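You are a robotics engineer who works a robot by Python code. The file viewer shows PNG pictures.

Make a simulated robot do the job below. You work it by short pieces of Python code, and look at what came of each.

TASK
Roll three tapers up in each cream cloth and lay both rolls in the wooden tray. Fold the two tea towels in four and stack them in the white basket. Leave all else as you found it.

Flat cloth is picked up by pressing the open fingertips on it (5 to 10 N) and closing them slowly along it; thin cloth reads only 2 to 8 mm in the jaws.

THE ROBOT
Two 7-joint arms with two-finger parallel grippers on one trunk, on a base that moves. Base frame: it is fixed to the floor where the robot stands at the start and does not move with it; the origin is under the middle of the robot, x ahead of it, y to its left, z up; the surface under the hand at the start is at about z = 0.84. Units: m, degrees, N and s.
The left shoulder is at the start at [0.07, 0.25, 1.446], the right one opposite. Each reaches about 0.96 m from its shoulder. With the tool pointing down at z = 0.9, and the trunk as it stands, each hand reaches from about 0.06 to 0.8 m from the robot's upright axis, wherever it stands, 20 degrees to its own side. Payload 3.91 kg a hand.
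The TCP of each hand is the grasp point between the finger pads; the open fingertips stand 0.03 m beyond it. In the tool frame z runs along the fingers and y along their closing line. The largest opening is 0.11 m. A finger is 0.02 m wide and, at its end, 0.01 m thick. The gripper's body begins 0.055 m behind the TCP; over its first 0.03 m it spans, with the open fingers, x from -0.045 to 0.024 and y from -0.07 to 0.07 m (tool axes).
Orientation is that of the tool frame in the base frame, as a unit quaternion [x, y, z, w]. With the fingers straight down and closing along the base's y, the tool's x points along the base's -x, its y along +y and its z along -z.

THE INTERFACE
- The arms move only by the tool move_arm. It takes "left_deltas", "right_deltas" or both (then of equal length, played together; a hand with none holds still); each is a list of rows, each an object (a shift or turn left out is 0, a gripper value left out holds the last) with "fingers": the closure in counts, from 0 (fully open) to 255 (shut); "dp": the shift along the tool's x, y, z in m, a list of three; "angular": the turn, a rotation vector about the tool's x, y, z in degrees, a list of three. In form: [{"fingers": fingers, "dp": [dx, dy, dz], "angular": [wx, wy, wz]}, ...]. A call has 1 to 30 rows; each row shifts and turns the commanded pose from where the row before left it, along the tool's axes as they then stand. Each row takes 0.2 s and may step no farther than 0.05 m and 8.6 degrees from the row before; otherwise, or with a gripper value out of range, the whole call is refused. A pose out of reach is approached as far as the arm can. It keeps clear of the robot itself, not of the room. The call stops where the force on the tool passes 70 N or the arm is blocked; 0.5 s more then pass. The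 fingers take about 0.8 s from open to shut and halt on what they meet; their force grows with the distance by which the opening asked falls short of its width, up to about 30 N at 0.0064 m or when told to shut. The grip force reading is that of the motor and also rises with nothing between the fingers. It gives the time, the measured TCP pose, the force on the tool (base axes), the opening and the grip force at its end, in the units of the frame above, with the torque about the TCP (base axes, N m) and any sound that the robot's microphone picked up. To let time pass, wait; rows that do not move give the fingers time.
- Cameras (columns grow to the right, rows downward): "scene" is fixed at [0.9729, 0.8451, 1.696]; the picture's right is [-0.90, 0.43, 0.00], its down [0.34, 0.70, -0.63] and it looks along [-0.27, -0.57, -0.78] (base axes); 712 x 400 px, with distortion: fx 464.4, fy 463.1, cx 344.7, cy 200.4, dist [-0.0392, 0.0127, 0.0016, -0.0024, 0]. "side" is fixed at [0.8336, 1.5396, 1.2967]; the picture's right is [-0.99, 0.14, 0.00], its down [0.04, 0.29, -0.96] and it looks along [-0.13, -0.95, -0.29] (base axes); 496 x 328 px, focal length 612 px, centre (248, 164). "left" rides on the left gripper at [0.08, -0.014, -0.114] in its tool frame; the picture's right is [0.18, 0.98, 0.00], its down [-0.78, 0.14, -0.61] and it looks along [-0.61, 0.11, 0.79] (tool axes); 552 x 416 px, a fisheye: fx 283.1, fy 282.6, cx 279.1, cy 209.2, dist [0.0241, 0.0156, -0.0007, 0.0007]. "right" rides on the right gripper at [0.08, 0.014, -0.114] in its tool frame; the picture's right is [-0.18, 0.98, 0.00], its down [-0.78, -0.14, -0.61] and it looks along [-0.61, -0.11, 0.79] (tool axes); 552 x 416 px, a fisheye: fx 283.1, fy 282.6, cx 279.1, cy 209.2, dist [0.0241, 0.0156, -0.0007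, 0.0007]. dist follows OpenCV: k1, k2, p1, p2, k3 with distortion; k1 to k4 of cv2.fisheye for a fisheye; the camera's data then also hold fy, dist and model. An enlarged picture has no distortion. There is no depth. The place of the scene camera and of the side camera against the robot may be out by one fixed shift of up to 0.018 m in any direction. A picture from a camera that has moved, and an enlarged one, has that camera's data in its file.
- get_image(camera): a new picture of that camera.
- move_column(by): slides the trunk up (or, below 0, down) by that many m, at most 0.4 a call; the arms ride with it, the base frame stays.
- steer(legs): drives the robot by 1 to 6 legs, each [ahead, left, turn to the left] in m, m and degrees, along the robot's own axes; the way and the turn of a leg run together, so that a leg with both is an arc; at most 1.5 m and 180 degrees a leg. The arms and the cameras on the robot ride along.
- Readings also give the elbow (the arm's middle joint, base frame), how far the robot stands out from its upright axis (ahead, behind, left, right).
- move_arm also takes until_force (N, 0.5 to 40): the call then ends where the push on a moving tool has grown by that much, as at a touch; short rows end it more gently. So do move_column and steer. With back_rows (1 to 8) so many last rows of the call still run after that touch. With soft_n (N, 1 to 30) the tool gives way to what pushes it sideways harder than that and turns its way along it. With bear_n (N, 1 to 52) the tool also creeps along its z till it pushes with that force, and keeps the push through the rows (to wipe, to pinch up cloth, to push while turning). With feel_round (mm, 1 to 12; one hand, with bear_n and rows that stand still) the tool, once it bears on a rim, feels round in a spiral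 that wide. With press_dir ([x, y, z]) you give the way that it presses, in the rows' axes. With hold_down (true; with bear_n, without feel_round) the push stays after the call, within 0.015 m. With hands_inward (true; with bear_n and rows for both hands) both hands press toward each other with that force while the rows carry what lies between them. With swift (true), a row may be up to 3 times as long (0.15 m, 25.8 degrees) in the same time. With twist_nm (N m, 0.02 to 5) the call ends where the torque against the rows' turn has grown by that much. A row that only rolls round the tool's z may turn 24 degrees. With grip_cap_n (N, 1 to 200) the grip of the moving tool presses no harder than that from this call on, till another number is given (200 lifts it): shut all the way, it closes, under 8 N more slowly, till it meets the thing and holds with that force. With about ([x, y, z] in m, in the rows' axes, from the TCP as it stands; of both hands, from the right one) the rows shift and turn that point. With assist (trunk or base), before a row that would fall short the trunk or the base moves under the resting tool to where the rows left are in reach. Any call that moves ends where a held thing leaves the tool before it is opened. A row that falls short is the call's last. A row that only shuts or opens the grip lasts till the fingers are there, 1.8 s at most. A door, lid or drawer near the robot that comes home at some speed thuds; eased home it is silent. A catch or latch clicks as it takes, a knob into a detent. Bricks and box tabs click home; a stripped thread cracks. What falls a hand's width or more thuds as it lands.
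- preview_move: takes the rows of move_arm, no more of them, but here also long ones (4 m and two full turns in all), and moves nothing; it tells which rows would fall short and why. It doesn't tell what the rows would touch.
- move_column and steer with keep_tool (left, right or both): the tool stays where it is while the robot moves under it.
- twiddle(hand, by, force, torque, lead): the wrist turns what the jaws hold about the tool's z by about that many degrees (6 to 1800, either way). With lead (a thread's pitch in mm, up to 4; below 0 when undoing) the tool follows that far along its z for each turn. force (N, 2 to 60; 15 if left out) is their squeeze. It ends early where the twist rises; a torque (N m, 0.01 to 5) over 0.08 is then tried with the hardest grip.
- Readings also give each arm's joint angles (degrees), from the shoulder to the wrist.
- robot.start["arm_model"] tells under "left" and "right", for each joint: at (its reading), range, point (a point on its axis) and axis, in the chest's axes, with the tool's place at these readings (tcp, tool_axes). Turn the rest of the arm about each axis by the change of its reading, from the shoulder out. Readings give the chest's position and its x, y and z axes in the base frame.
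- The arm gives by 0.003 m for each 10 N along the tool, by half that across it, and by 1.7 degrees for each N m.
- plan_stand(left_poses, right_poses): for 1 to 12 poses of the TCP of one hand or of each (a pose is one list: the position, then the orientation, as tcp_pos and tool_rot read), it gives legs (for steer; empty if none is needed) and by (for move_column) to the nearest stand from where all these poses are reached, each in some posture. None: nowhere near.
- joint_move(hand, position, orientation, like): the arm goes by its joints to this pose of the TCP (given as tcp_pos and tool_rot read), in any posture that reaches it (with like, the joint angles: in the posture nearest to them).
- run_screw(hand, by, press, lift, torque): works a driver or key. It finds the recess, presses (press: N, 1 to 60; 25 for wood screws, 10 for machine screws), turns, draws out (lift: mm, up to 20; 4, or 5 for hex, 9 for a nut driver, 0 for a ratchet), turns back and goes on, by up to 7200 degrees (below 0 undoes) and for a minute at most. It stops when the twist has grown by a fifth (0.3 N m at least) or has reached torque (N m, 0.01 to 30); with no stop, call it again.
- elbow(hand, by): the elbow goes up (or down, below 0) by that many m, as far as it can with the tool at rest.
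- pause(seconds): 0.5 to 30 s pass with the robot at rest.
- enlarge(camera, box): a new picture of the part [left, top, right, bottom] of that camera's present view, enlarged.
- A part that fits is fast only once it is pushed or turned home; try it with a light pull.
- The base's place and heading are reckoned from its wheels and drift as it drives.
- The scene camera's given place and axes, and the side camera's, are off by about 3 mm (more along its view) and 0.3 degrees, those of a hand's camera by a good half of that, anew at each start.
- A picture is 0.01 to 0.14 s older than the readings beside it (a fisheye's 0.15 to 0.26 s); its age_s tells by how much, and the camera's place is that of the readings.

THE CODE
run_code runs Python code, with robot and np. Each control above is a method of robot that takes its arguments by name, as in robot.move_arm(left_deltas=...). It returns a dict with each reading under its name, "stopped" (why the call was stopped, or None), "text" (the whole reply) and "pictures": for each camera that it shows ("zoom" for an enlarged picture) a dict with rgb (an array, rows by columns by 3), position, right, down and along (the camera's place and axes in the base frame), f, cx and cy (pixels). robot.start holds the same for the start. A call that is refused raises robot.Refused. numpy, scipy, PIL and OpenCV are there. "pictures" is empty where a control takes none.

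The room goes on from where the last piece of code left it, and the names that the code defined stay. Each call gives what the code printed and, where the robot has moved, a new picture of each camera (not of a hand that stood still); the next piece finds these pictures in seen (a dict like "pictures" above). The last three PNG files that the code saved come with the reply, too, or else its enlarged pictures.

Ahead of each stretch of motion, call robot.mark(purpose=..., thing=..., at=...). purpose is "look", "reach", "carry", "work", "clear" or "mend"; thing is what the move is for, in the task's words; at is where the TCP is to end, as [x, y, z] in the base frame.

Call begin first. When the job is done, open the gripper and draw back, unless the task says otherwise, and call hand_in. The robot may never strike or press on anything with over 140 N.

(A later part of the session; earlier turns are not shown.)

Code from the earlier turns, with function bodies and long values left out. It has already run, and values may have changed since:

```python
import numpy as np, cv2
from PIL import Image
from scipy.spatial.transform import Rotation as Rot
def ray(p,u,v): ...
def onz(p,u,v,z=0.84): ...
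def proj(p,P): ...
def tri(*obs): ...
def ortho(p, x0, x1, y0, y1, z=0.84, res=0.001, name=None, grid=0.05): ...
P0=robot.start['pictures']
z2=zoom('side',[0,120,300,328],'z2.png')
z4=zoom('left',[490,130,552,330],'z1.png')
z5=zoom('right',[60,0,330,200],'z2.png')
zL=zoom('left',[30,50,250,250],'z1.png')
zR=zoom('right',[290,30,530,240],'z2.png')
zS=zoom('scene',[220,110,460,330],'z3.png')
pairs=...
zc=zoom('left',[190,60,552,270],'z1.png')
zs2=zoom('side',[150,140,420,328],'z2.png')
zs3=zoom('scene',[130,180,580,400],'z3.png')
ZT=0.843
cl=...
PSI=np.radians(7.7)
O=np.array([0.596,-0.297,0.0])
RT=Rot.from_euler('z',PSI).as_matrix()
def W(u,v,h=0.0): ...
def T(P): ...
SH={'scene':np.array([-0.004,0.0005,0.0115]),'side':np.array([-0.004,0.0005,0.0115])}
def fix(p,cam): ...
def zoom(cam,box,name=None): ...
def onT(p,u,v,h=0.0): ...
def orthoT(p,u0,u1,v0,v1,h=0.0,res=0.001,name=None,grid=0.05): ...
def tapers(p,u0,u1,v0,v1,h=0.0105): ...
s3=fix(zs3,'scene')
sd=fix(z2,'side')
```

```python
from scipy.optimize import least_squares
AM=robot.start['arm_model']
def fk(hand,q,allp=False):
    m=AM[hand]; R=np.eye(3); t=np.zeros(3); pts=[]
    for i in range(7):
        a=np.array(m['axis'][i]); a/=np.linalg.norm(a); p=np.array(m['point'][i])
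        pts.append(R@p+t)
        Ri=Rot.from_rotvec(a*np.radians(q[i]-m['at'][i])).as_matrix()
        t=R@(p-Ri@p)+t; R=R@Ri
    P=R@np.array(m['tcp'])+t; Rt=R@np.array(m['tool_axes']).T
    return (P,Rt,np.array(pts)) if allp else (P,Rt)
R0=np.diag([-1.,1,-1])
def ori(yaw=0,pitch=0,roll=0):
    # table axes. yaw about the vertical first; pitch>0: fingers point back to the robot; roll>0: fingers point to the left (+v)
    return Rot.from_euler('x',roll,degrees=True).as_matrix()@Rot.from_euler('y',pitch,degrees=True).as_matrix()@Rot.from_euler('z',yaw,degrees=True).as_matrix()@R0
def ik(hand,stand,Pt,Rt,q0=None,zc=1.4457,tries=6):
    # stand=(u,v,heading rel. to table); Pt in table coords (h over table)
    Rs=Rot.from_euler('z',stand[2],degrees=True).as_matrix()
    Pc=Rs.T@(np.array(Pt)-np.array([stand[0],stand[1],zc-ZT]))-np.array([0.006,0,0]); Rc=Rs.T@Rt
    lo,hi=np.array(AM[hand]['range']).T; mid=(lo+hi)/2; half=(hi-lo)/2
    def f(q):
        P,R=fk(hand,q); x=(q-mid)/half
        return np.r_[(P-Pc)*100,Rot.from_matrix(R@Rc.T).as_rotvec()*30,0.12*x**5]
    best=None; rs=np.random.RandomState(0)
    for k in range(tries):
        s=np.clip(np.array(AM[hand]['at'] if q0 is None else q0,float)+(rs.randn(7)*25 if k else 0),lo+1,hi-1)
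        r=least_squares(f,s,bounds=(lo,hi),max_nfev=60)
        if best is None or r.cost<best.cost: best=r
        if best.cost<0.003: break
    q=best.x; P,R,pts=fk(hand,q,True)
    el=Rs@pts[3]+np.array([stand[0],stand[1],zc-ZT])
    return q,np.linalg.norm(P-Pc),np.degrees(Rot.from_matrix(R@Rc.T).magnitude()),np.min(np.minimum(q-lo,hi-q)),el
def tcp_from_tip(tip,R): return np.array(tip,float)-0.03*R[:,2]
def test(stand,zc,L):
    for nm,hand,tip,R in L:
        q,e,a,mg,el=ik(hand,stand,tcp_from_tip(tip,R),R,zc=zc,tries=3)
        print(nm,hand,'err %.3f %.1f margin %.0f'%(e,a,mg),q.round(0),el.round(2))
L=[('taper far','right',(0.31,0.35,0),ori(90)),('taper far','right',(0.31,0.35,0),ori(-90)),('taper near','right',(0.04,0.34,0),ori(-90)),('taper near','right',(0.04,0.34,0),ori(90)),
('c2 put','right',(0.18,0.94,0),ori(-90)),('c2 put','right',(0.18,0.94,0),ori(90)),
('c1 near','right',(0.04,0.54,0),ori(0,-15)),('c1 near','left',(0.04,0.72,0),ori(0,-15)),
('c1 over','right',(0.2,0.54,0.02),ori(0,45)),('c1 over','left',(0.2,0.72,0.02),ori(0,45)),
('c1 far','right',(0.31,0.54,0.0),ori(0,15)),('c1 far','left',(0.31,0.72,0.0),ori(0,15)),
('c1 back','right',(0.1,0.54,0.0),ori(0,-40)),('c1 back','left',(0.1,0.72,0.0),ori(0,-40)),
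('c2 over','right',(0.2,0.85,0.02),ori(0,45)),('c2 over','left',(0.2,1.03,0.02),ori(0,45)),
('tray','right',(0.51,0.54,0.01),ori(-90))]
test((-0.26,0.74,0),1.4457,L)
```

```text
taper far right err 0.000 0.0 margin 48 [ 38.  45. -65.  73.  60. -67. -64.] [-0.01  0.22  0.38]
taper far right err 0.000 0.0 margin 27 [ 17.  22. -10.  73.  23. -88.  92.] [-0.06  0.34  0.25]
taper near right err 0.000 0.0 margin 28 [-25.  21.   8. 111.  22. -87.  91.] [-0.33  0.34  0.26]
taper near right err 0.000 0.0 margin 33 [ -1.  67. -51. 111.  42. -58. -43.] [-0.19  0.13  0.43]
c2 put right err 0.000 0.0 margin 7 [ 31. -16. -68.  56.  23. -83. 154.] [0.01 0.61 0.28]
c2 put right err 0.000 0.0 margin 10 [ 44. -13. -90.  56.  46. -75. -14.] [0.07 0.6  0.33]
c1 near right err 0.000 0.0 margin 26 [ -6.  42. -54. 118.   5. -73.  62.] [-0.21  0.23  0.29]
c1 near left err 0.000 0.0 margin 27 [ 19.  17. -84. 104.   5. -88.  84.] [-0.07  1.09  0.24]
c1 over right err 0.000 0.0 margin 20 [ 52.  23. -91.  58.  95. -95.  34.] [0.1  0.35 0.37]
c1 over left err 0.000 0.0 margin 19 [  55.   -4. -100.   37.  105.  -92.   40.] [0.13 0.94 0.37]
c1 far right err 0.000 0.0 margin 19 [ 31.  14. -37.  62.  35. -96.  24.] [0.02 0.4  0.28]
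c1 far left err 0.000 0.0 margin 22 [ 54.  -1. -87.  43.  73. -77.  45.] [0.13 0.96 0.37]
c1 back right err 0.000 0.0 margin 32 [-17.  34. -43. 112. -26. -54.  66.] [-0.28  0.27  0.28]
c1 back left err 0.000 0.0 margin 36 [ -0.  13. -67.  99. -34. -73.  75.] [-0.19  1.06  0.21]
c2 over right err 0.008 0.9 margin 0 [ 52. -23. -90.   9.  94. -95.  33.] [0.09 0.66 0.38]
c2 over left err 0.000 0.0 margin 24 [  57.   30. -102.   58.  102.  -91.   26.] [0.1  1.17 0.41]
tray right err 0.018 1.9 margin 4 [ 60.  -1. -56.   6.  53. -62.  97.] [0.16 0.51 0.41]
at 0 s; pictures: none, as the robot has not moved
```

```python
print('leg foot R',T(onz(zL,352,105,0)).round(3),'leg foot L',T(onz(zc,358,172,0)).round(3),T(onz(zc,395,163,0)).round(3))
print('base rim',onz(zc,15,7,0.05).round(3))
for zz in (0.2,0.25,0.3): print(zz,onz(fix(zS,'scene'),640,175,zz).round(3),onz(fix(zS,'scene'),597,122,zz).round(3),onz(fix(zS,'scene'),690,155,zz).round(3),onz(fix(zS,'scene'),463,140,zz).round(3))
L+= [('near vert','right',(0.04,0.54,0),ori(0,0)),('near vert hi','right',(0.04,0.54,0.12),ori(0,0)),('taper near hi','right',(0.04,0.34,0.08),ori(90)),('tray','right',(0.51,0.54,0.01),ori(90)),('trayL','left',(0.41,0.6,0.01),ori(-90))]
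for st,zc_ in(((-0.21,0.78,0),1.4457),((-0.24,0.78,0),1.36)):
    print(st,zc_); test(st,zc_,L)
```

```text
leg foot R [ 0.055  0.057 -0.843] leg foot L [ 0.055  1.501 -0.843] [ 0.022  1.615 -0.843]
base rim [0.289 0.013 0.05 ]
0.2 [-0.118  0.049  0.2  ] [-0.126 -0.129  0.2  ] [-0.261  0.051  0.2  ] [ 0.197 -0.219  0.2  ]
0.25 [-0.082  0.076  0.25 ] [-0.089 -0.097  0.25 ] [-0.22   0.078  0.25 ] [ 0.222 -0.184  0.25 ]
0.3 [-0.046  0.102  0.3  ] [-0.053 -0.064  0.3  ] [-0.18   0.104  0.3  ] [ 0.248 -0.149  0.3  ]
(-0.21, 0.78, 0) 1.4457
taper far right err 0.000 0.0 margin 48 [ 28.  51. -56.  80.  58. -67. -66.] [-0.01  0.23  0.38]
taper far right err 0.000 0.0 margin 26 [  9.  24.  -3.  80.  24. -89.  89.] [-0.07  0.37  0.25]
taper near right err 0.000 0.0 margin 32 [-34.  24.  13. 112.  27. -82.  88.] [-0.33  0.36  0.29]
taper near right err 0.000 0.0 margin 32 [ -8.  74. -52. 112.  41. -48. -41.] [-0.15  0.15  0.48]
c2 put right err 0.000 0.0 margin 12 [ 18. -11. -59.  72.  10. -91. 149.] [-0.02  0.62  0.24]
c2 put right err 0.000 0.0 margin 18 [ 41.  -5. -92.  72.  43. -79.  -7.] [0.12 0.58 0.31]
c1 near right err 0.000 0.0 margin 22 [-12.  50. -54. 122.   2. -67.  67.] [-0.19  0.23  0.34]
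c1 near left err 0.000 0.0 margin 25 [  1.   9. -72. 103. -11. -90.  72.] [-0.13  1.07  0.21]
c1 over right err 0.000 0.0 margin 19 [ 46.  32. -85.  70.  89. -96.  38.] [0.11 0.33 0.36]
c1 over left err 0.000 0.0 margin 20 [ 53.  -3. -99.  47. 103. -88.  49.] [0.17 0.99 0.36]
c1 far right err 0.000 0.0 margin 22 [ 30.  27. -48.  74.  48. -93.  31.] [0.05 0.36 0.29]
c1 far left err 0.000 0.0 margin 22 [ 53.  -1. -91.  52.  73. -76.  55.] [0.17 1.   0.36]
c1 back right err 0.000 0.0 margin 29 [-22.  43. -46. 115. -31. -52.  77.] [-0.24  0.26  0.32]
c1 back left err 0.000 0.0 margin 32 [ -4.   9. -71.  97. -40. -76.  77.] [-0.16  1.07  0.21]
c2 over right err 0.000 0.0 margin 18 [ 50.  -5. -93.  44.  96. -91.  49.] [0.16 0.58 0.35]
c2 over left err 0.000 0.0 margin 25 [ 52.  33. -96.  70.  97. -90.  36.] [0.13 1.23 0.39]
tray right err 0.000 0.0 margin 30 [ 46.   7. -29.  33.  26. -76. 100.] [0.15 0.49 0.34]
near vert right err 0.000 0.0 margin 24 [  1.  51. -60. 120.  24. -74.  63.] [-0.13  0.23  0.34]
near vert hi right err 0.000 0.0 margin 7 [ 17.  60. -71. 137.  34. -83.  75.] [-0.07  0.19  0.4 ]
taper near hi right err 0.000 0.0 margin 20 [  3.  86. -61. 124.  45. -48. -36.] [-0.13  0.13  0.56]
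tray right err 0.000 0.0 margin 32 [ 56.  15. -76.  34.  67. -66. -70.] [0.18 0.45 0.39]
trayL left err 0.019 2.1 margin 0 [ 55. -23. -90.  20.  65. -63. -42.] [0.15 0.85 0.4 ]
(-0.24, 0.78, 0) 1.36
taper far right err 0.000 0.0 margin 44 [ 42.  57. -66.  86.  66. -71. -62.] [-0.01  0.2   0.35]
taper far right err 0.000 0.0 margin 18 [ 15.  31.  -9.  86.  33. -97.  96.] [-0.06  0.32  0.19]
taper near right err 0.000 0.0 margin 22 [-33.  36.  12. 122.  36. -90.  99.] [-0.33  0.29  0.23]
taper near right err 0.000 0.0 margin 22 [ -3.  83. -50. 122.  50. -53. -41.] [-0.17  0.13  0.45]
c2 put right err 0.000 0.0 margin 13 [  26.  -10.  -61.   80.   18. -101.  153.] [0.   0.61 0.17]
c2 put right err 0.000 0.0 margin 19 [ 54.  -4. -95.  80.  55. -82.  -2.] [0.15 0.58 0.28]
c1 near right err 0.000 0.0 margin 10 [ -5.  55. -54. 134.  10. -77.  67.] [-0.18  0.21  0.27]
c1 near left err 0.000 0.0 margin 21 [  47.    8. -109.  113.   28.  -94.  114.] [0.11 1.06 0.24]
c1 over right err 0.000 0.0 margin 25 [  67.   35. -107.   77.  109.  -90.   40.] [0.14 0.32 0.38]
c1 over left err 0.000 0.0 margin 23 [  63.    0. -102.   56.  111.  -90.   54.] [0.18 1.01 0.33]
c1 far right err 0.000 0.0 margin 14 [  36.   29.  -48.   80.   53. -101.   34.] [0.05 0.35 0.24]
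c1 far left err 0.000 0.0 margin 25 [ 63.   2. -95.  59.  82. -79.  59.] [0.18 1.02 0.33]
c1 back right err 0.000 0.0 margin 16 [-25.  43. -36. 128. -20. -59.  62.] [-0.28  0.26  0.24]
c1 back left err 0.000 0.0 margin 30 [ -2.   7. -68. 108. -36. -85.  66.] [-0.18  1.06  0.12]
c2 over right err 0.000 0.0 margin 20 [ 58.  -1. -93.  54. 103. -95.  56.] [0.16 0.56 0.31]
c2 over left err 0.000 0.0 margin 25 [  67.   36. -107.   77.  108.  -90.   39.] [0.13 1.25 0.38]
tray right err 0.000 0.0 margin 27 [ 48.   4. -13.  40.  12. -87.  96.] [0.14 0.51 0.27]
near vert right err 0.000 0.0 margin 14 [ 11.  56. -63. 130.  34. -83.  67.] [-0.12  0.21  0.28]
near vert hi right err 0.002 0.2 margin 0 [ 32.  62. -70. 144.  49. -91.  77.] [-0.06  0.18  0.35]
taper near hi right err 0.000 0.0 margin 13 [-41.  57.  15. 131.  51. -85. -64.] [-0.3   0.19  0.34]
tray right err 0.000 0.0 margin 38 [ 64.  18. -82.  40.  74. -71. -67.] [0.17 0.42 0.35]
trayL left err 0.009 1.0 margin 0 [ 63. -23. -90.  22.  71. -70. -42.] [0.15 0.85 0.36]
at 0 s; pictures: none, as the robot has not moved
```

```python
S=robot.start
def upd(r):
    global S; S=r; return r
def brief(r,hands=('left','right')):
    print('t',r['time_s'],'stopped:',r['stopped'])
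    for h in hands:
        p,R=cur(h,r); print(' ',h,'tip',(p+0.03*R[:,2]).round(4),'z',R[:,2].round(2),'y',R[:,1].round(2),'F',r[h+'_force'],'w',r[h+'_gripper_width'],'g',r[h+'_grasp_force'],'q',r[h+'_joint angles'],'el',toT(r[h+'_elbow']).round(2))
# told frame -> table frame (updated after drives)
FR={'O':np.array([0.596,-0.297,ZT]),'R':RT.copy()}
def toT(P): return (np.array(P,float)-FR['O'])@FR['R']
def toB(p): return FR['R']@np.array(p,float)+FR['O']
def cur(hand,r=None):
    r=r or S
    return toT(r[hand+'_tcp_pos']), FR['R'].T@Rot.from_quat(r[hand+'_tool_rot']).as_matrix()
d=W(-0.22,0.78)[:2]-np.array(S['robot x, y, heading'][:2]); th=np.radians(7.6)
c,s=np.cos(th/2+np.radians(0.1)),np.sin(th/2+np.radians(0.1))
leg=[float(c*d[0]+s*d[1]),float(-s*d[0]+c*d[1]),7.6]; print(leg)
robot.mark(purpose='reach',thing='tapers',at=W(0.37,0.67,0.22).round(3).tolist())
r=upd(robot.steer(legs=[leg])); print(r['text']); brief(r)
```

```text
[0.3040097254533737, 0.4283044588439241, 7.6]
time_s: 3.1
left_tcp_pos: [0.7794, 0.8062, 1.1001]
left_tool_rot: [-0.069, 0.998, 0.002, 0.003]
left_force: [-0.1, -0.2, -0.4]
left_ft_torque: [0.02, -0.01, 0.0]
left_gripper_width: 0.11
left_grasp_force: 0.0
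left_joint angles: [38.7, 44.4, -43.3, 103.7, 57.2, -101.9, 41.1]
left_elbow: [0.461, 0.9909, 1.2251]
right_tcp_pos: [0.8613, 0.4307, 1.0643]
right_tool_rot: [-0.065, 0.998, -0.001, 0.003]
right_force: [0.0, 0.0, 0.0]
right_ft_torque: [0.0, -0.02, 0.01]
right_gripper_width: 0.11
right_grasp_force: 0.1
right_joint angles: [31.0, 3.3, -28.6, 90.4, 18.3, -115.5, 32.0]
right_elbow: [0.5901, 0.2178, 1.1121]
trunk travel left (down, up): [-0.881, 0.059]
robot x, y, heading: [0.2651, 0.4434, 7.7]
stands out: [0.64, 0.29, 0.61, 0.33]
chest position: [0.2705, 0.4406, 1.4457]
chest axes: [[0.9912, 0.1326, -0.0028], [-0.1326, 0.9912, 0.0001], [0.0028, 0.0003, 1.0]]
t 3.1 stopped: None
  left tip [0.3297 1.0688 0.2271] z [ 0.01  0.   -1.  ] y [-0.  1.  0.] F [-0.1, -0.2, -0.4] w 0.11 g 0.0 q [38.7, 44.4, -43.3, 103.7, 57.2, -101.9, 41.1] el [0.04 1.29 0.38]
  right tip [0.3606 0.6855 0.1913] z [ 0.01 -0.   -1.  ] y [ 0.  1. -0.] F [0.0, 0.0, 0.0] w 0.11 g 0.1 q [31.0, 3.3, -28.6, 90.4, 18.3, -115.5, 32.0] el [0.06 0.51 0.27]
at 3 s; pictures: scene, right, left, side
```

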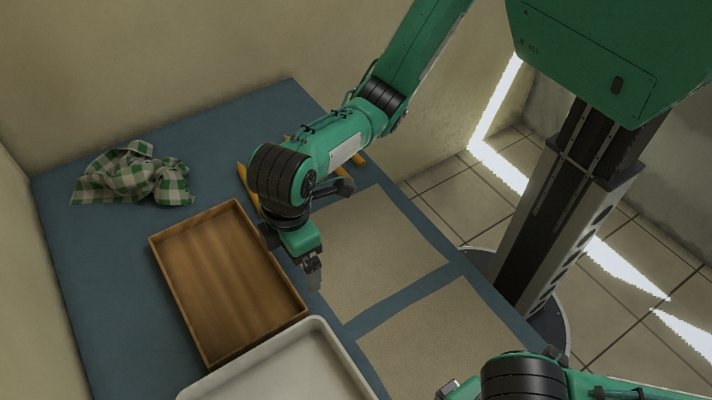

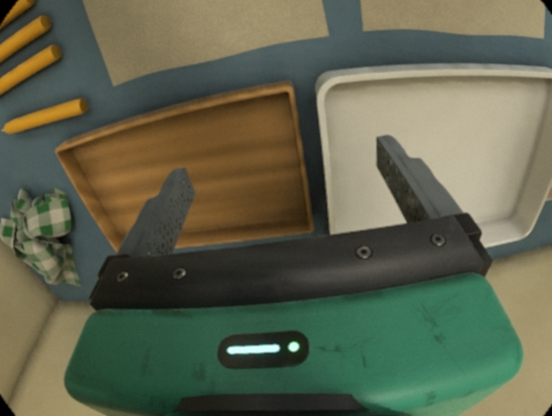

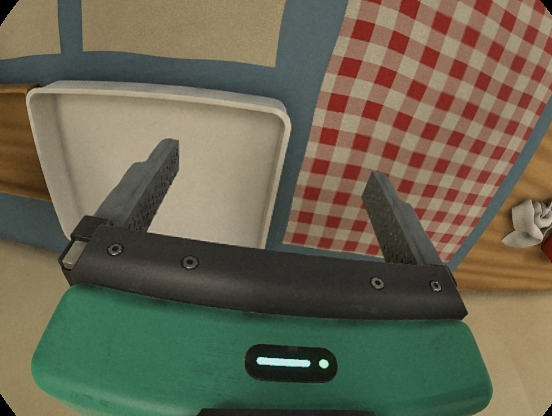

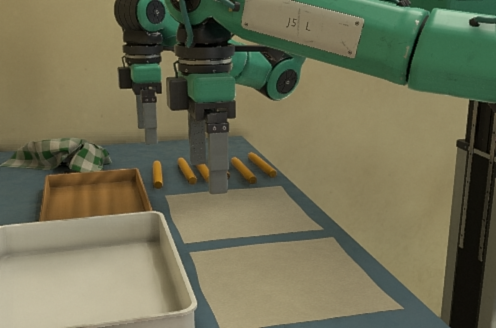

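```python
def pT(p,cam):
    q=dict(p)
    if cam in SH:
        q['position']=T(np.array(p['position'])+SH[cam]); Rm=RT
    else:
        q['position']=toT(p['position']); Rm=FR['R']
    for k in('right','down','along'): q[k]=Rm.T@np.array(p[k])
    return q
def zoom(cam,box,name=None):
    r=robot.enlarge(camera=cam,box=[int(b) for b in box]); z=pT(r['pictures']['zoom'],cam)
    if name: Image.fromarray(z['rgb']).save(name)
    return z
def pic(cam): return pT(robot.get_image(camera=cam)['pictures'][cam],cam)
def onT(p,u,v,h=0.0): return onz(p,u,v,h)
def orthoT(p,u0,u1,v0,v1,h=0.0,res=0.001,name=None,grid=0.05):
    return ortho(p,u0,u1,v0,v1,z=h,res=res,name=name,grid=grid)
def look(cam,pts,name=None,pad=12):
    p=pic(cam); uv=proj(p,pts); H,Wd=p['rgb'].shape[:2]
    b=[max(0,uv[:,0].min()-pad),max(0,uv[:,1].min()-pad),min(Wd,uv[:,0].max()+pad),min(H,uv[:,1].max()+pad)]
    return zoom(cam,b,name)
pr=pic('right'); pl=pic('left')
orthoT(pr,0.1,0.8,0.0,1.2,res=0.0012,name='o1.png')
orthoT(pl,0.1,0.8,0.6,1.8,res=0.0012,name='o2.png')
z=zoom('left',[440,150,552,300],'z1.png')
```

```text
at 3 s; pictures: o1.png, o2.png, z1.png
```

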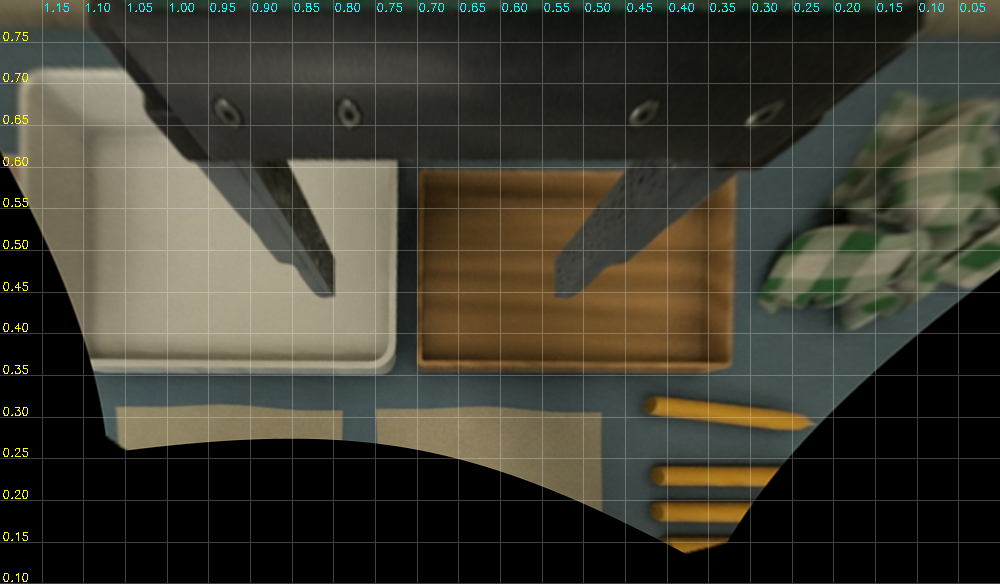

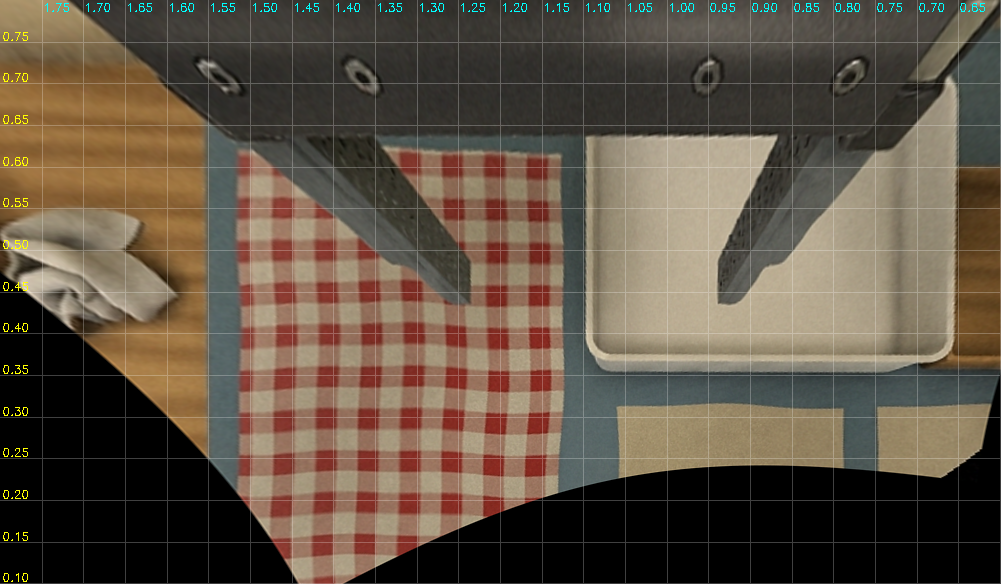

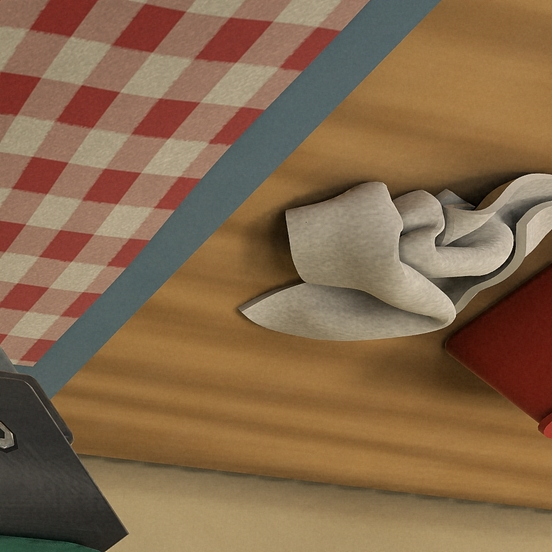

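```python
def cream_quads(p,u0,u1,v0,v1,res=0.0005):
    im=orthoT(p,u0,u1,v0,v1,res=res,grid=0).astype(int)
    return im
def corner(p,u,v,su,sv,n=0.02,h=0.001):
    # corner of a warm-coloured cloth on the blue table; su,sv point outward
    res=0.00025; im=orthoT(p,u-n,u+n,v-n,v+n,h=h,res=res,grid=0).astype(float)
    s=cv2.GaussianBlur(im[...,0]-im[...,2],(0,0),1.5); ok=im.sum(2)>20
    th=(np.percentile(s[ok],8)+np.percentile(s[ok],92))/2; m=(s>th)&ok
    r,c=np.nonzero(m); U=u+n-r*res; V=v+n-c*res
    k=np.argmax(su*U+sv*V); U0,V0=U[k],V[k]
    a=(sv*(V0-V)>0.003)&(sv*(V0-V)<0.008); b=(su*(U0-U)>0.003)&(su*(U0-U)<0.008)
    return np.array([su*np.percentile(su*U[a],99.5),sv*np.percentile(sv*V[b],99.5)])
ps=pic('scene')
for nm,u,v,su,sv in(('c1fr',0.31,0.483,1,-1),('c1fl',0.31,0.755,1,1),('c2fr',0.31,0.795,1,-1),('c2fl',0.312,1.062,1,1)):
    out=[]
    for p in(pr,pl):
        try: out.append(corner(p,u,v,su,sv).round(4))
        except Exception as e: out.append(None)
    print(nm,out)
s0=pT(P0['scene'],'scene')
print([corner(s0,u,v,su,sv).round(4) for u,v,su,sv in((0.313,0.49,1,-1),(0.315,0.76,1,1),(0.313,0.80,1,-1))])
print(tapers(pr,0.17,0.345,0.2,0.5))
```

```text
c1fr [array([0.3058, 0.4795]), None]
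c1fl [array([0.31  , 0.7495]), array([0.3123, 0.7492])]
c2fr [array([0.3083, 0.789 ]), array([0.3103, 0.789 ])]
c2fl [array([0.3125, 1.0603]), array([0.313, 1.06 ])]
[array([0.3133, 0.4882]), array([0.316 , 0.7592]), array([0.314, 0.799])]
[{'c': array([0.1903, 0.3695]), 'ang': np.float64(0.0), 'L': np.float64(0.115), 'w': np.float64(0.021)}, {'c': array([0.2318, 0.3533]), 'ang': np.float64(-0.1), 'L': np.float64(0.1455), 'w': np.float64(0.0213)}, {'c': array([0.3036, 0.3409]), 'ang': np.float64(-6.6), 'L': np.float64(0.1872), 'w': np.float64(0.0191)}]
at 3 s; pictures: none, as the robot has not moved
```

```python
from scipy.spatial.transform import Slerp
FR['O']=FR['O']-FR['R']@np.array([0.0065,0.0095,0])
def cnt(w): return int(np.clip(round(255*(1-w/0.11)),0,255))
def tip(hand,r=None):
    p,R=cur(hand,r); return p+0.03*R[:,2]
def mkrows(keys,v=0.045,rad=0.03,amax=0.02,wmax=8.0,start=None):
    """keys: hand -> list of (tip, R or None, width or None). returns hand -> rows"""
    K=len(next(iter(keys.values()))); vs=list(v) if hasattr(v,'__len__') else [v]*K
    n=60; ts=np.linspace(0,K,K*n+1); D={}
    for h,L in keys.items():
        p0,Rc=cur(h) if start is None else start[h]
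        Ps=[p0+0.03*Rc[:,2]]; Rs=[Rc]; Ws=[]
        for (p,R,w) in L:
            Ps.append(np.array(Ps[-1] if p is None else p,float)); Rs.append(Rs[-1] if R is None else R); Ws.append(w)
        Ps=np.array(Ps); P=np.stack([np.interp(ts,np.arange(K+1),Ps[:,i]) for i in range(3)],1)
        for i in range(1,K):
            l1=np.linalg.norm(Ps[i]-Ps[i-1]); l2=np.linalg.norm(Ps[i+1]-Ps[i])
            if min(l1,l2)<1e-5 or rad<=0: continue
            b1=min(0.5,rad/l1); b2=min(0.5,rad/l2); A=Ps[i]+(Ps[i-1]-Ps[i])*b1; B=Ps[i]+(Ps[i+1]-Ps[i])*b2
            m=(ts>=i-b1)&(ts<=i+b2); s=np.where(ts[m]<i,0.5*(ts[m]-i+b1)/b1,0.5+0.5*(ts[m]-i)/b2)[:,None]
            P[m]=(1-s)**2*A+2*s*(1-s)*Ps[i]+s**2*B
        sl=Slerp(np.arange(K+1),Rot.from_matrix(np.array(Rs))); RR=sl(ts)
        D[h]=(P,sl,RR,Ws,P-0.03*RR.as_matrix()[:,:,2])
    seg=np.minimum((ts[:-1]+1e-9).astype(int),K-1); vv=np.array(vs)[seg]
    ds=np.max([np.maximum(np.linalg.norm(np.diff(d[4],axis=0),axis=1),np.linalg.norm(np.diff(d[0],axis=0),axis=1)) for d in D.values()],0)
    da=np.max([np.degrees((d[2][:-1].inv()*d[2][1:]).magnitude()) for d in D.values()],0)
    de=np.maximum(ds,da*0.003)+1e-9
    sp=de/np.maximum(np.maximum(ds/vv,da/wmax),1e-9)
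    lim=np.r_[0.003,np.minimum(sp[:-1],sp[1:]),0.003]
    for j in range(len(de)): lim[j+1]=min(lim[j+1],np.sqrt(lim[j]**2+2*amax*de[j]))
    for j in range(len(de)-1,-1,-1): lim[j]=min(lim[j],np.sqrt(lim[j+1]**2+2*amax*de[j]))
    tt=np.r_[0,np.cumsum(de/np.minimum(sp,(lim[:-1]+lim[1:])/2))]
    N=max(1,int(np.ceil(tt[-1]))); tk=np.interp(np.linspace(0,tt[-1],N+1),tt,ts); out={}
    for h,(P,sl,RR,Ws,C) in D.items():
        Rk=sl(np.clip(tk,0,K)).as_matrix(); Ck=np.stack([np.interp(tk,ts,C[:,i]) for i in range(3)],1); rows=[]; last=None
        for j in range(N):
            row={'dp':(Rk[j].T@(Ck[j+1]-Ck[j])).round(6).tolist(),'angular':np.degrees(Rot.from_matrix(Rk[j].T@Rk[j+1]).as_rotvec()).round(4).tolist()}
            si=min(int(tk[j+1]-1e-6),K-1); ws=[w for w in Ws[:si+1] if w is not None]
            if ws: row['fingers']=cnt(ws[-1])
            rows.append(row)
        out[h]=rows
    return out
def play(rows,quiet=False,**kw):
    N=len(next(iter(rows.values()))); nch=int(np.ceil(N/30)); sz=int(np.ceil(N/nch))
    for i in range(0,N,sz):
        r=upd(robot.move_arm(**{h+'_deltas':L[i:i+sz] for h,L in rows.items()},**kw))
        extra=[l for l in r['text'].split('\n') if l.split(':')[0] not in r]
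        if extra: print('NOTE',extra)
        if r['stopped']: break
    if not quiet or r['stopped']: brief(r,list(rows))
    return r
def go(keys,v=0.045,rad=0.03,amax=0.02,quiet=False,wmax=8.0,**kw): return play(mkrows(keys,v,rad,amax,wmax),quiet,**kw)
def prev(rows):
    N=len(next(iter(rows.values())))
    if N>30:
        k=int(np.ceil(N/30)); new={}
        for h,L in rows.items():
            new[h]=[]
            for i in range(0,N,k):
                R=np.eye(3); p=np.zeros(3)
                for row in L[i:i+k]:
                    p=p+R@np.array(row['dp']); R=R@Rot.from_rotvec(np.radians(row['angular'])).as_matrix()
                new[h].append({'dp':p.tolist(),'angular':np.degrees(Rot.from_matrix(R).as_rotvec()).tolist()})
        rows=new
    r=robot.preview_move(**{h+'_deltas':L for h,L in rows.items()}); print(N,'rows:',r['text']); return r
def mark(purpose,thing,p): robot.mark(purpose=purpose,thing=thing,at=toB(np.array(p)+[0,0,0.03]).round(3).tolist())
def grip(ws,n=1,quiet=False,**kw):
    return play({h:[{'fingers':cnt(w)}]*n for h,w in ws.items()},quiet,**kw)
rows=mkrows({'right':[((0.043,0.343,0.06),ori(90),0.038)]})
prev(rows); print(rows['right'][:3])
prev(mkrows({'right':[((0.043,0.343,0.06),ori(90),0.038),((0.043,0.343,0.003),None,None),((0.1,0.5,0.06),None,None),((0.13,0.63,0.003),None,None)]}));
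```

```text
14 rows: every row is in reach
[{'dp': [0.007851, -0.008581, 0.003164], 'angular': [-0.009, 0.0038, -2.1919], 'fingers': 167}, {'dp': [0.019754, -0.02, 0.007645], 'angular': [-0.0218, 0.0091, -5.298], 'fingers': 167}, {'dp': [0.030366, -0.025537, 0.010784], 'angular': [-0.0308, 0.0129, -7.4776], 'fingers': 167}]
22 rows: every row is in reach
at 3 s; pictures: scene, side
```

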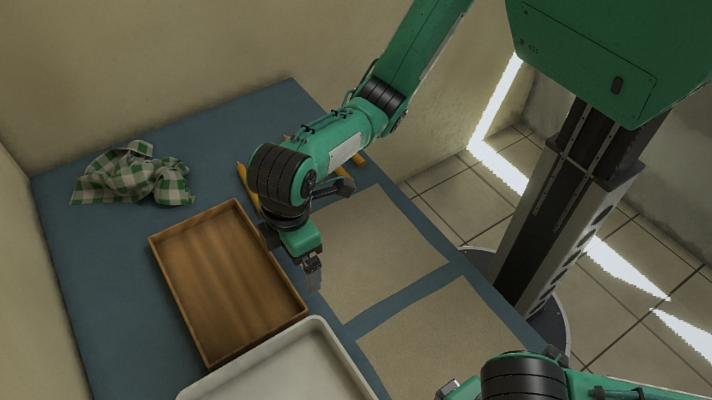

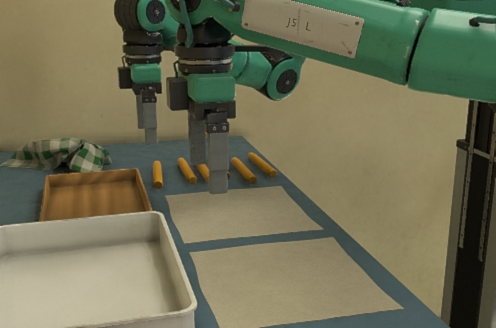

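```python
mark('reach','taper',(0.043,0.343,0.003))
r=go({'right':[((0.043,0.343,0.05),ori(92),0.040)]})
print(r['text'])
pr=pic('right')
print(tapers(pr,0.0,0.345,0.2,0.5))
orthoT(pr,-0.05,0.4,0.2,0.9,h=0.0,res=0.0008,name='o1.png')
```

```text
t 6.9 stopped: None
  right tip [0.0433 0.3434 0.0508] z [-0.  0. -1.] y [-1.   -0.03  0.  ] F [0.3, 0.0, 0.0] w 0.0396 g 0.0 q [-15.5, 78.4, -39.2, 118.6, 45.5, -52.1, -44.8] el [-0.16  0.14  0.51]
time_s: 6.9
left_tcp_pos: [0.7805, 0.8061, 1.0993]
left_tool_rot: [-0.069, 0.998, 0.002, 0.002]
left_force: [-0.4, 0.3, -0.3]
left_ft_torque: [-0.04, -0.04, 0.0]
left_gripper_width: 0.11
left_grasp_force: 0.0
left_joint angles: [38.8, 44.3, -43.4, 103.2, 57.1, -101.7, 40.9]
left_elbow: [0.462, 0.99, 1.225]
right_tcp_pos: [0.5878, 0.0387, 0.9238]
right_tool_rot: [0.764, -0.645, -0.002, 0.0]
right_force: [0.3, 0.0, 0.0]
right_ft_torque: [0.01, 0.03, 0.0]
right_gripper_width: 0.0396
right_grasp_force: 0.0
right_joint angles: [-15.5, 78.4, -39.2, 118.6, 45.5, -52.1, -44.8]
right_elbow: [0.4109, -0.1858, 1.3531]
right joints allow a turn about the tool's z of: [300.0, -130.0]
trunk travel left (down, up): [-0.881, 0.059]
robot x, y, heading: [0.265, 0.4433, 7.7]
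stands out: [0.61, 0.29, 0.61, 0.72]
chest position: [0.2701, 0.4396, 1.446]
chest axes: [[0.9912, 0.1325, -0.0025], [-0.1325, 0.9912, 0.0006], [0.0025, -0.0003, 1.0]]
[{'c': array([0.0433, 0.3452]), 'ang': np.float64(2.6), 'L': np.float64(0.1948), 'w': np.float64(0.0191)}, {'c': array([0.1024, 0.331 ]), 'ang': np.float64(-0.6), 'L': np.float64(0.0951), 'w': np.float64(0.0205)}, {'c': array([0.1552, 0.332 ]), 'ang': np.float64(-0.4), 'L': np.float64(0.1901), 'w': np.float64(0.023)}, {'c': array([0.1971, 0.3445]), 'ang': np.float64(-0.4), 'L': np.float64(0.1901), 'w': np.float64(0.0254)}, {'c': array([0.2393, 0.3445]), 'ang': np.float64(-0.5), 'L': np.float64(0.1901), 'w': np.float64(0.0278)}, {'c': array([0.3135, 0.3618]), 'ang': np.float64(-9.0), 'L': np.float64(0.1819), 'w': np.float64(0.0344)}]
at 7 s; pictures: scene, right, side, o1.png
```

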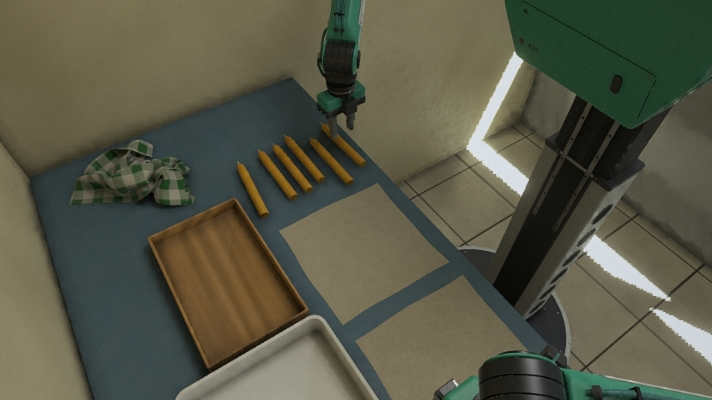

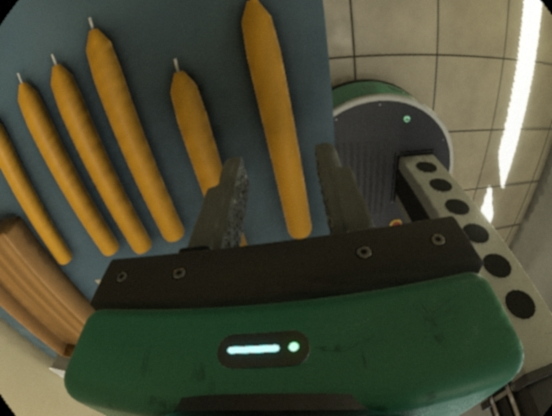

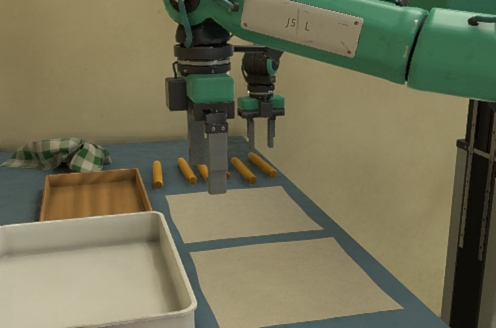

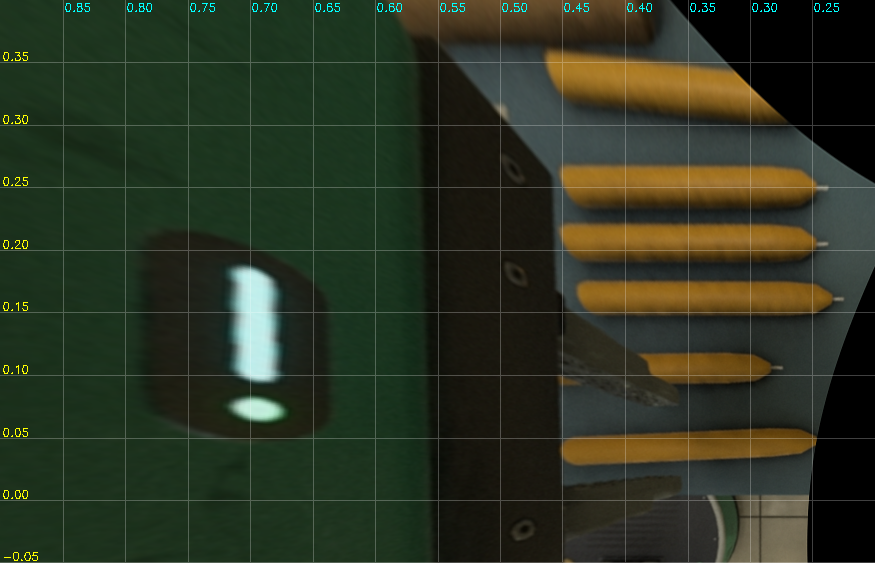

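```python
r=go({'right':[((0.0435,0.345,0.003),ori(92.5),None)]},v=0.03)
r=grip({'right':0.016},n=2)
z=zoom('right',[180,60,400,260],'z1.png')
```

```text
t 7.9 stopped: None
  right tip [0.0435 0.3447 0.0033] z [ 0. -0. -1.] y [-1.   -0.04 -0.  ] F [-0.1, 0.0, 0.1] w 0.0396 g 0.0 q [-14.2, 71.4, -41.1, 112.0, 42.0, -51.8, -48.1] el [-0.17  0.16  0.46]
t 8.7 stopped: None
  right tip [0.0436 0.3449 0.0036] z [ 0. -0. -1.] y [-1.   -0.04 -0.  ] F [0.0, 0.0, 0.2] w 0.0192 g 14.7 q [-14.2, 71.4, -41.1, 112.0, 42.2, -51.9, -48.2] el [-0.17  0.16  0.46]
at 9 s; pictures: scene, right, side, z1.png
```

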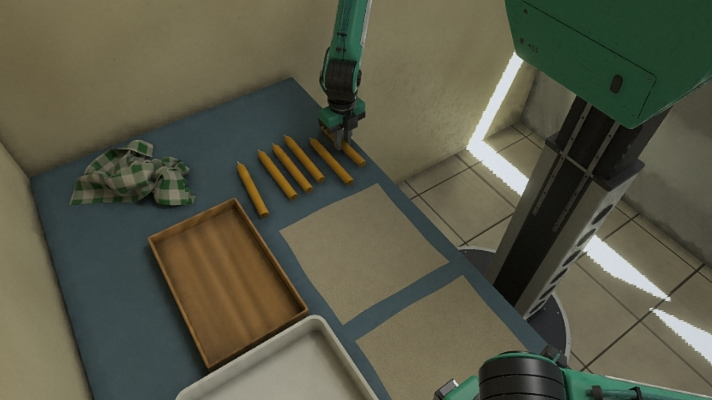

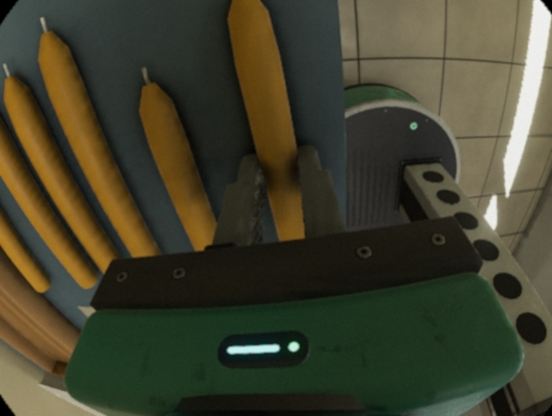

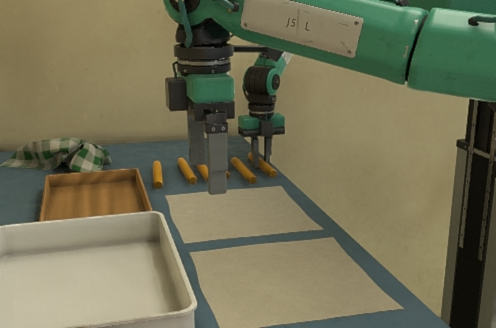

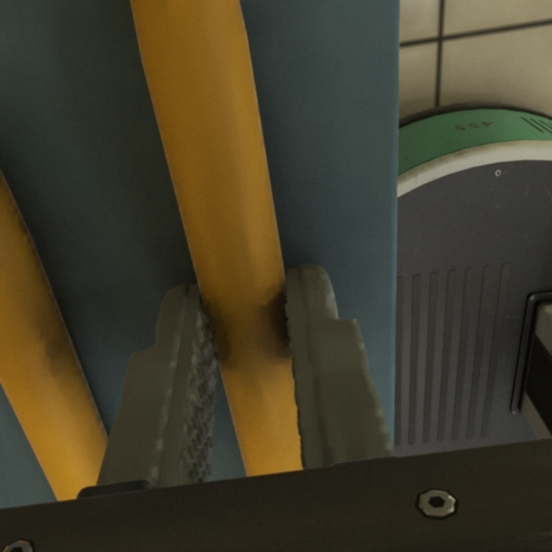

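```python
mark('carry','taper',(0.117,0.634,0.005))
r=go({'right':[((0.0435,0.345,0.05),None,None),((0.117,0.634,0.05),ori(90),None),((0.117,0.634,0.011),None,None)]},rad=0.03)
r=go({'right':[((0.117,0.634,0.003),None,None)]},v=0.003,until_force=2.5)
```

```text
t 11.9 stopped: None
  right tip [0.1168 0.6329 0.0103] z [-0.  0. -1.] y [-1. -0.  0.] F [0.0, 0.0, -0.5] w 0.0192 g 14.8 q [6.1, 32.4, -52.8, 111.5, 24.0, -88.3, -34.8] el [-0.1   0.33  0.26]
t 13.3 stopped: stopped in row 3 (right hand): the force on the tool changed by as much as was asked; the commanded pose now lies on the row's line, as far along as the tool got
  right tip [0.1167 0.6339 0.0041] z [-0.  0. -1.] y [-1. -0.  0.] F [0.1, 0.0, -0.3] w 0.0192 g 14.4 q [6.1, 32.0, -53.1, 110.5, 23.7, -87.6, -34.9] el [-0.1   0.34  0.26]
at 13 s; pictures: scene, right, side
```

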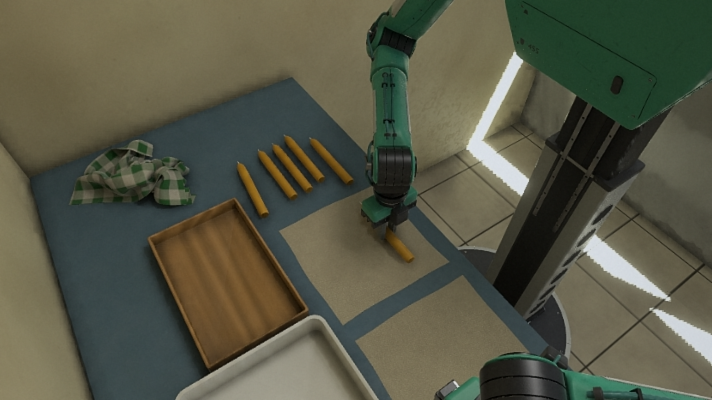

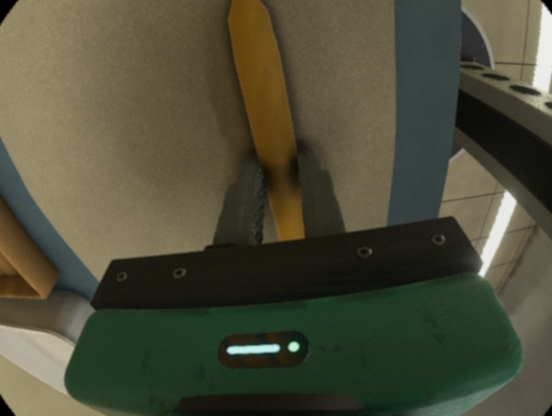

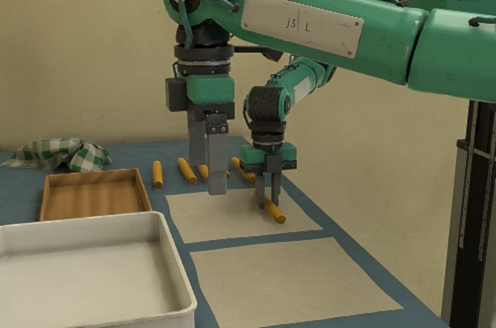

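```python
mark('clear','taper',(0.117,0.634,0.04))
r=grip({'right':0.028},quiet=True)
mark('reach','taper',(0.1022,0.380,0.003))
r=go({'right':[((0.117,0.634,0.05),None,None),((0.1022,0.380,0.05),ori(90.3),0.038),((0.1022,0.380,0.003),None,None)]},v=[0.045,0.045,0.03],rad=0.025)
r=grip({'right':0.016},n=2)
zs=look('scene',[(0,0.25,0),(0.35,0.25,0),(0,0.8,0),(0.35,0.8,0)],'z1.png')
print(tapers(zs,0.05,0.3,0.5,0.8))
```

```text
t 16.6 stopped: None
  right tip [0.1024 0.3797 0.0048] z [ 0. -0. -1.] y [-1. -0. -0.] F [-0.1, -0.1, 0.1] w 0.0382 g 0.1 q [-6.3, 62.6, -39.2, 109.6, 43.3, -63.1, -50.4] el [-0.16  0.18  0.41]
t 17.4 stopped: None
  right tip [0.1024 0.3799 0.005 ] z [-0. -0. -1.] y [-1. -0.  0.] F [-0.2, -1.1, 2.6] w 0.0192 g 14.0 q [-6.2, 62.5, -39.2, 109.5, 43.3, -63.3, -50.4] el [-0.16  0.19  0.41]
[{'c': array([0.1156, 0.6293]), 'ang': np.float64(-0.0), 'L': np.float64(0.1875), 'w': np.float64(0.0205)}]
at 17 s; pictures: scene, right, side, z1.png
```

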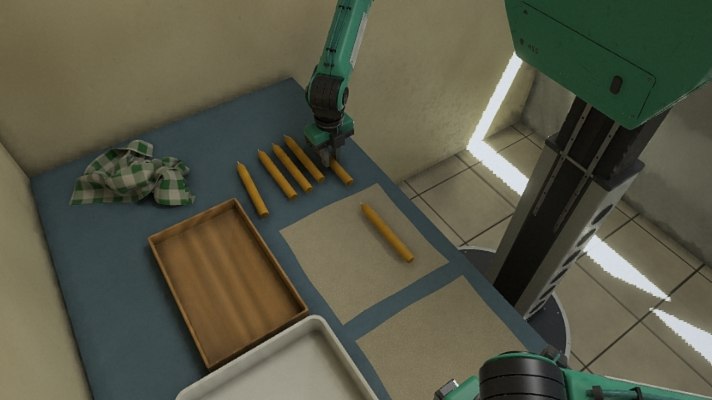

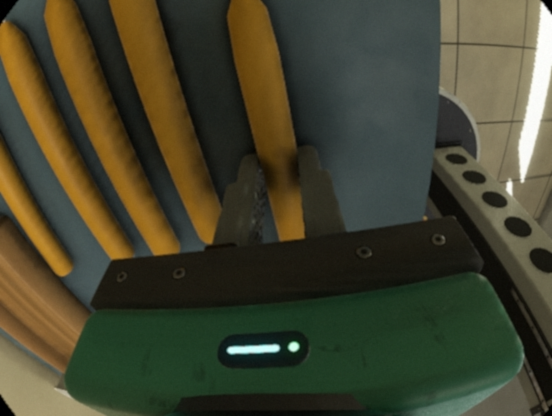

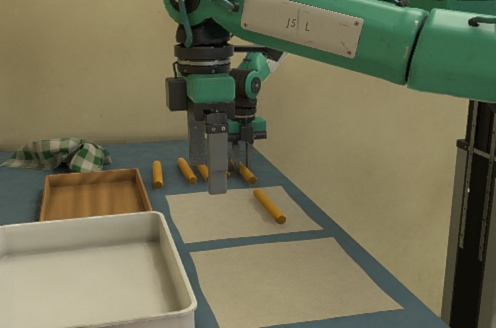

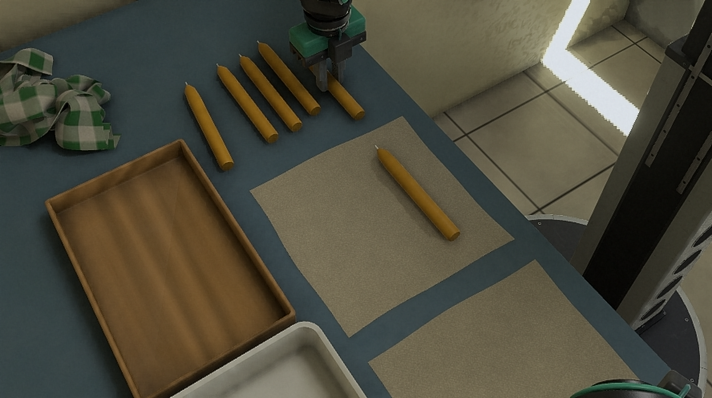

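```python
def put(u,v,h,yaw=90,wopen=0.026):
    t=tip('right'); mark('carry','taper',(u,v,h))
    r=go({'right':[((t[0],t[1],0.052),None,None),((u,v,0.052),ori(yaw),None),((u,v,h+0.008),None,None),((u,v,h),None,None)]},v=[0.04,0.045,0.03,0.008],rad=0.025)
    mark('clear','taper',(u,v,0.04)); return grip({'right':wopen},quiet=True)
def fetch(u,v,yaw,w,h=0.003):
    t=tip('right'); mark('reach','taper',(u,v,h))
    go({'right':[((t[0],t[1],0.05),None,None),((u,v,0.05),ori(yaw),w),((u,v,h),None,None)]},v=[0.045,0.045,0.03],rad=0.022,quiet=True)
    return grip({'right':0.016},n=2)
put(0.186,0.635,0.0055)
fetch(0.1535,0.3335,89.6,0.034)
zs=look('scene',[(0,0.25,0),(0.35,0.25,0),(0,0.8,0),(0.35,0.8,0)],'z1.png')
print(tapers(zs,0.05,0.3,0.5,0.8))
```

```text
t 20.5 stopped: None
  right tip [0.1852 0.6365 0.0051] z [ 0. -0. -1.] y [-1. -0. -0.] F [0.2, 0.5, 1.4] w 0.0192 g 14.2 q [13.5, 28.9, -52.2, 102.6, 28.0, -87.8, -38.8] el [-0.06  0.35  0.26]
t 25.2 stopped: None
  right tip [0.1532 0.334  0.0035] z [-0.  0. -1.] y [-1.    0.01  0.  ] F [0.0, -0.3, 0.1] w 0.0192 g 14.5 q [-1.1, 61.7, -36.9, 100.5, 51.0, -63.2, -59.9] el [-0.14  0.19  0.4 ]
[{'c': array([0.1157, 0.629 ]), 'ang': np.float64(-0.0), 'L': np.float64(0.187), 'w': np.float64(0.0205)}, {'c': array([0.1851, 0.6327]), 'ang': np.float64(0.3), 'L': np.float64(0.1875), 'w': np.float64(0.0202)}]
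at 25 s; pictures: scene, right, side, z1.png
```

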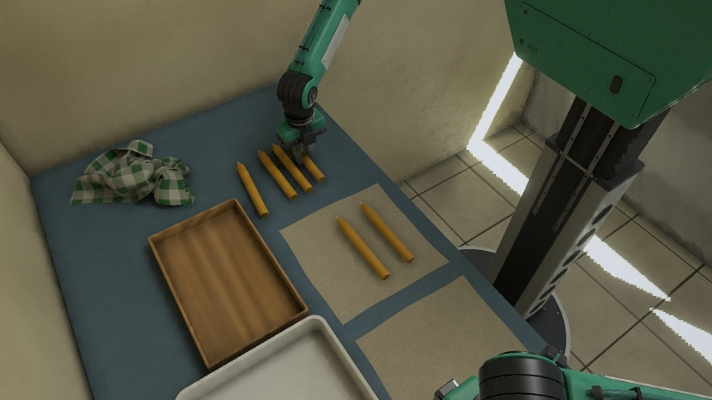

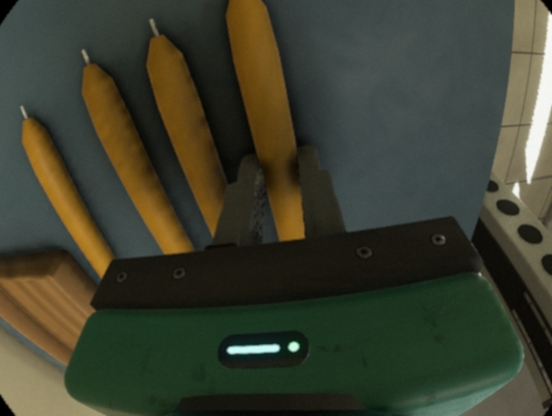

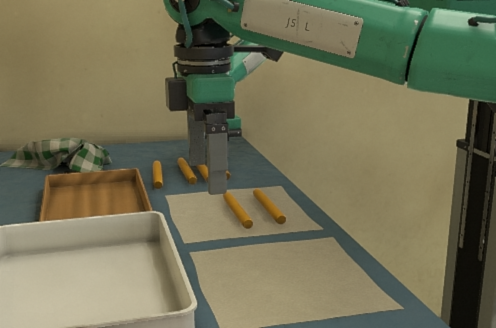

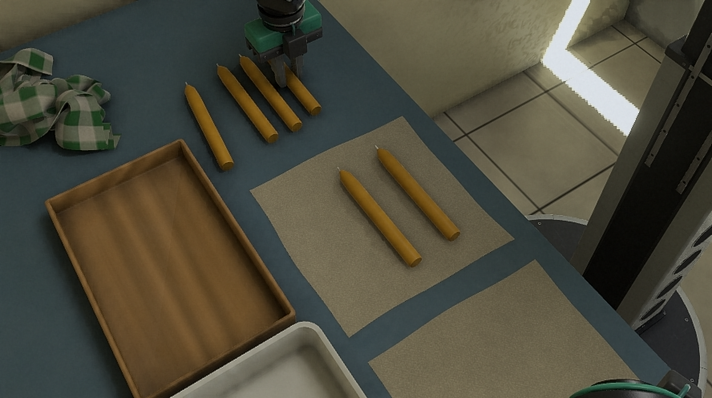

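```python
put(0.151,0.635,0.0048,wopen=0.024)
mark('work','tapers',(0.151,0.632,0.006))
go({'right':[((0.151,0.632,0.028),None,None)]},v=0.03,quiet=True)
grip({'right':0.104},quiet=True)
go({'right':[((0.151,0.632,0.006),None,None)]},v=0.02,quiet=True)
r=play({'right':[{'fingers':cnt(w)} for w in (0.092,0.084,0.076,0.069,0.064,0.0605)]})
z=zoom('right',[120,0,440,280],'z1.png')
```

```text
t 28.1 stopped: None
  right tip [0.1502 0.6353 0.0038] z [ 0.01 -0.   -1.  ] y [-1.   -0.   -0.01] F [0.0, -0.4, 1.1] w 0.0192 g 14.6 q [9.9, 30.8, -53.1, 106.9, 25.8, -87.3, -36.4] el [-0.08  0.34  0.26]
t 33.9 stopped: None
  right tip [0.1514 0.6317 0.0061] z [ 0.01 -0.01 -1.  ] y [-1.   -0.   -0.01] F [-0.1, 0.1, 0.0] w 0.0608 g 0.1 q [9.5, 30.8, -52.3, 107.1, 25.5, -87.8, -36.9] el [-0.08  0.34  0.26]
at 34 s; pictures: scene, right, side, z1.png
```

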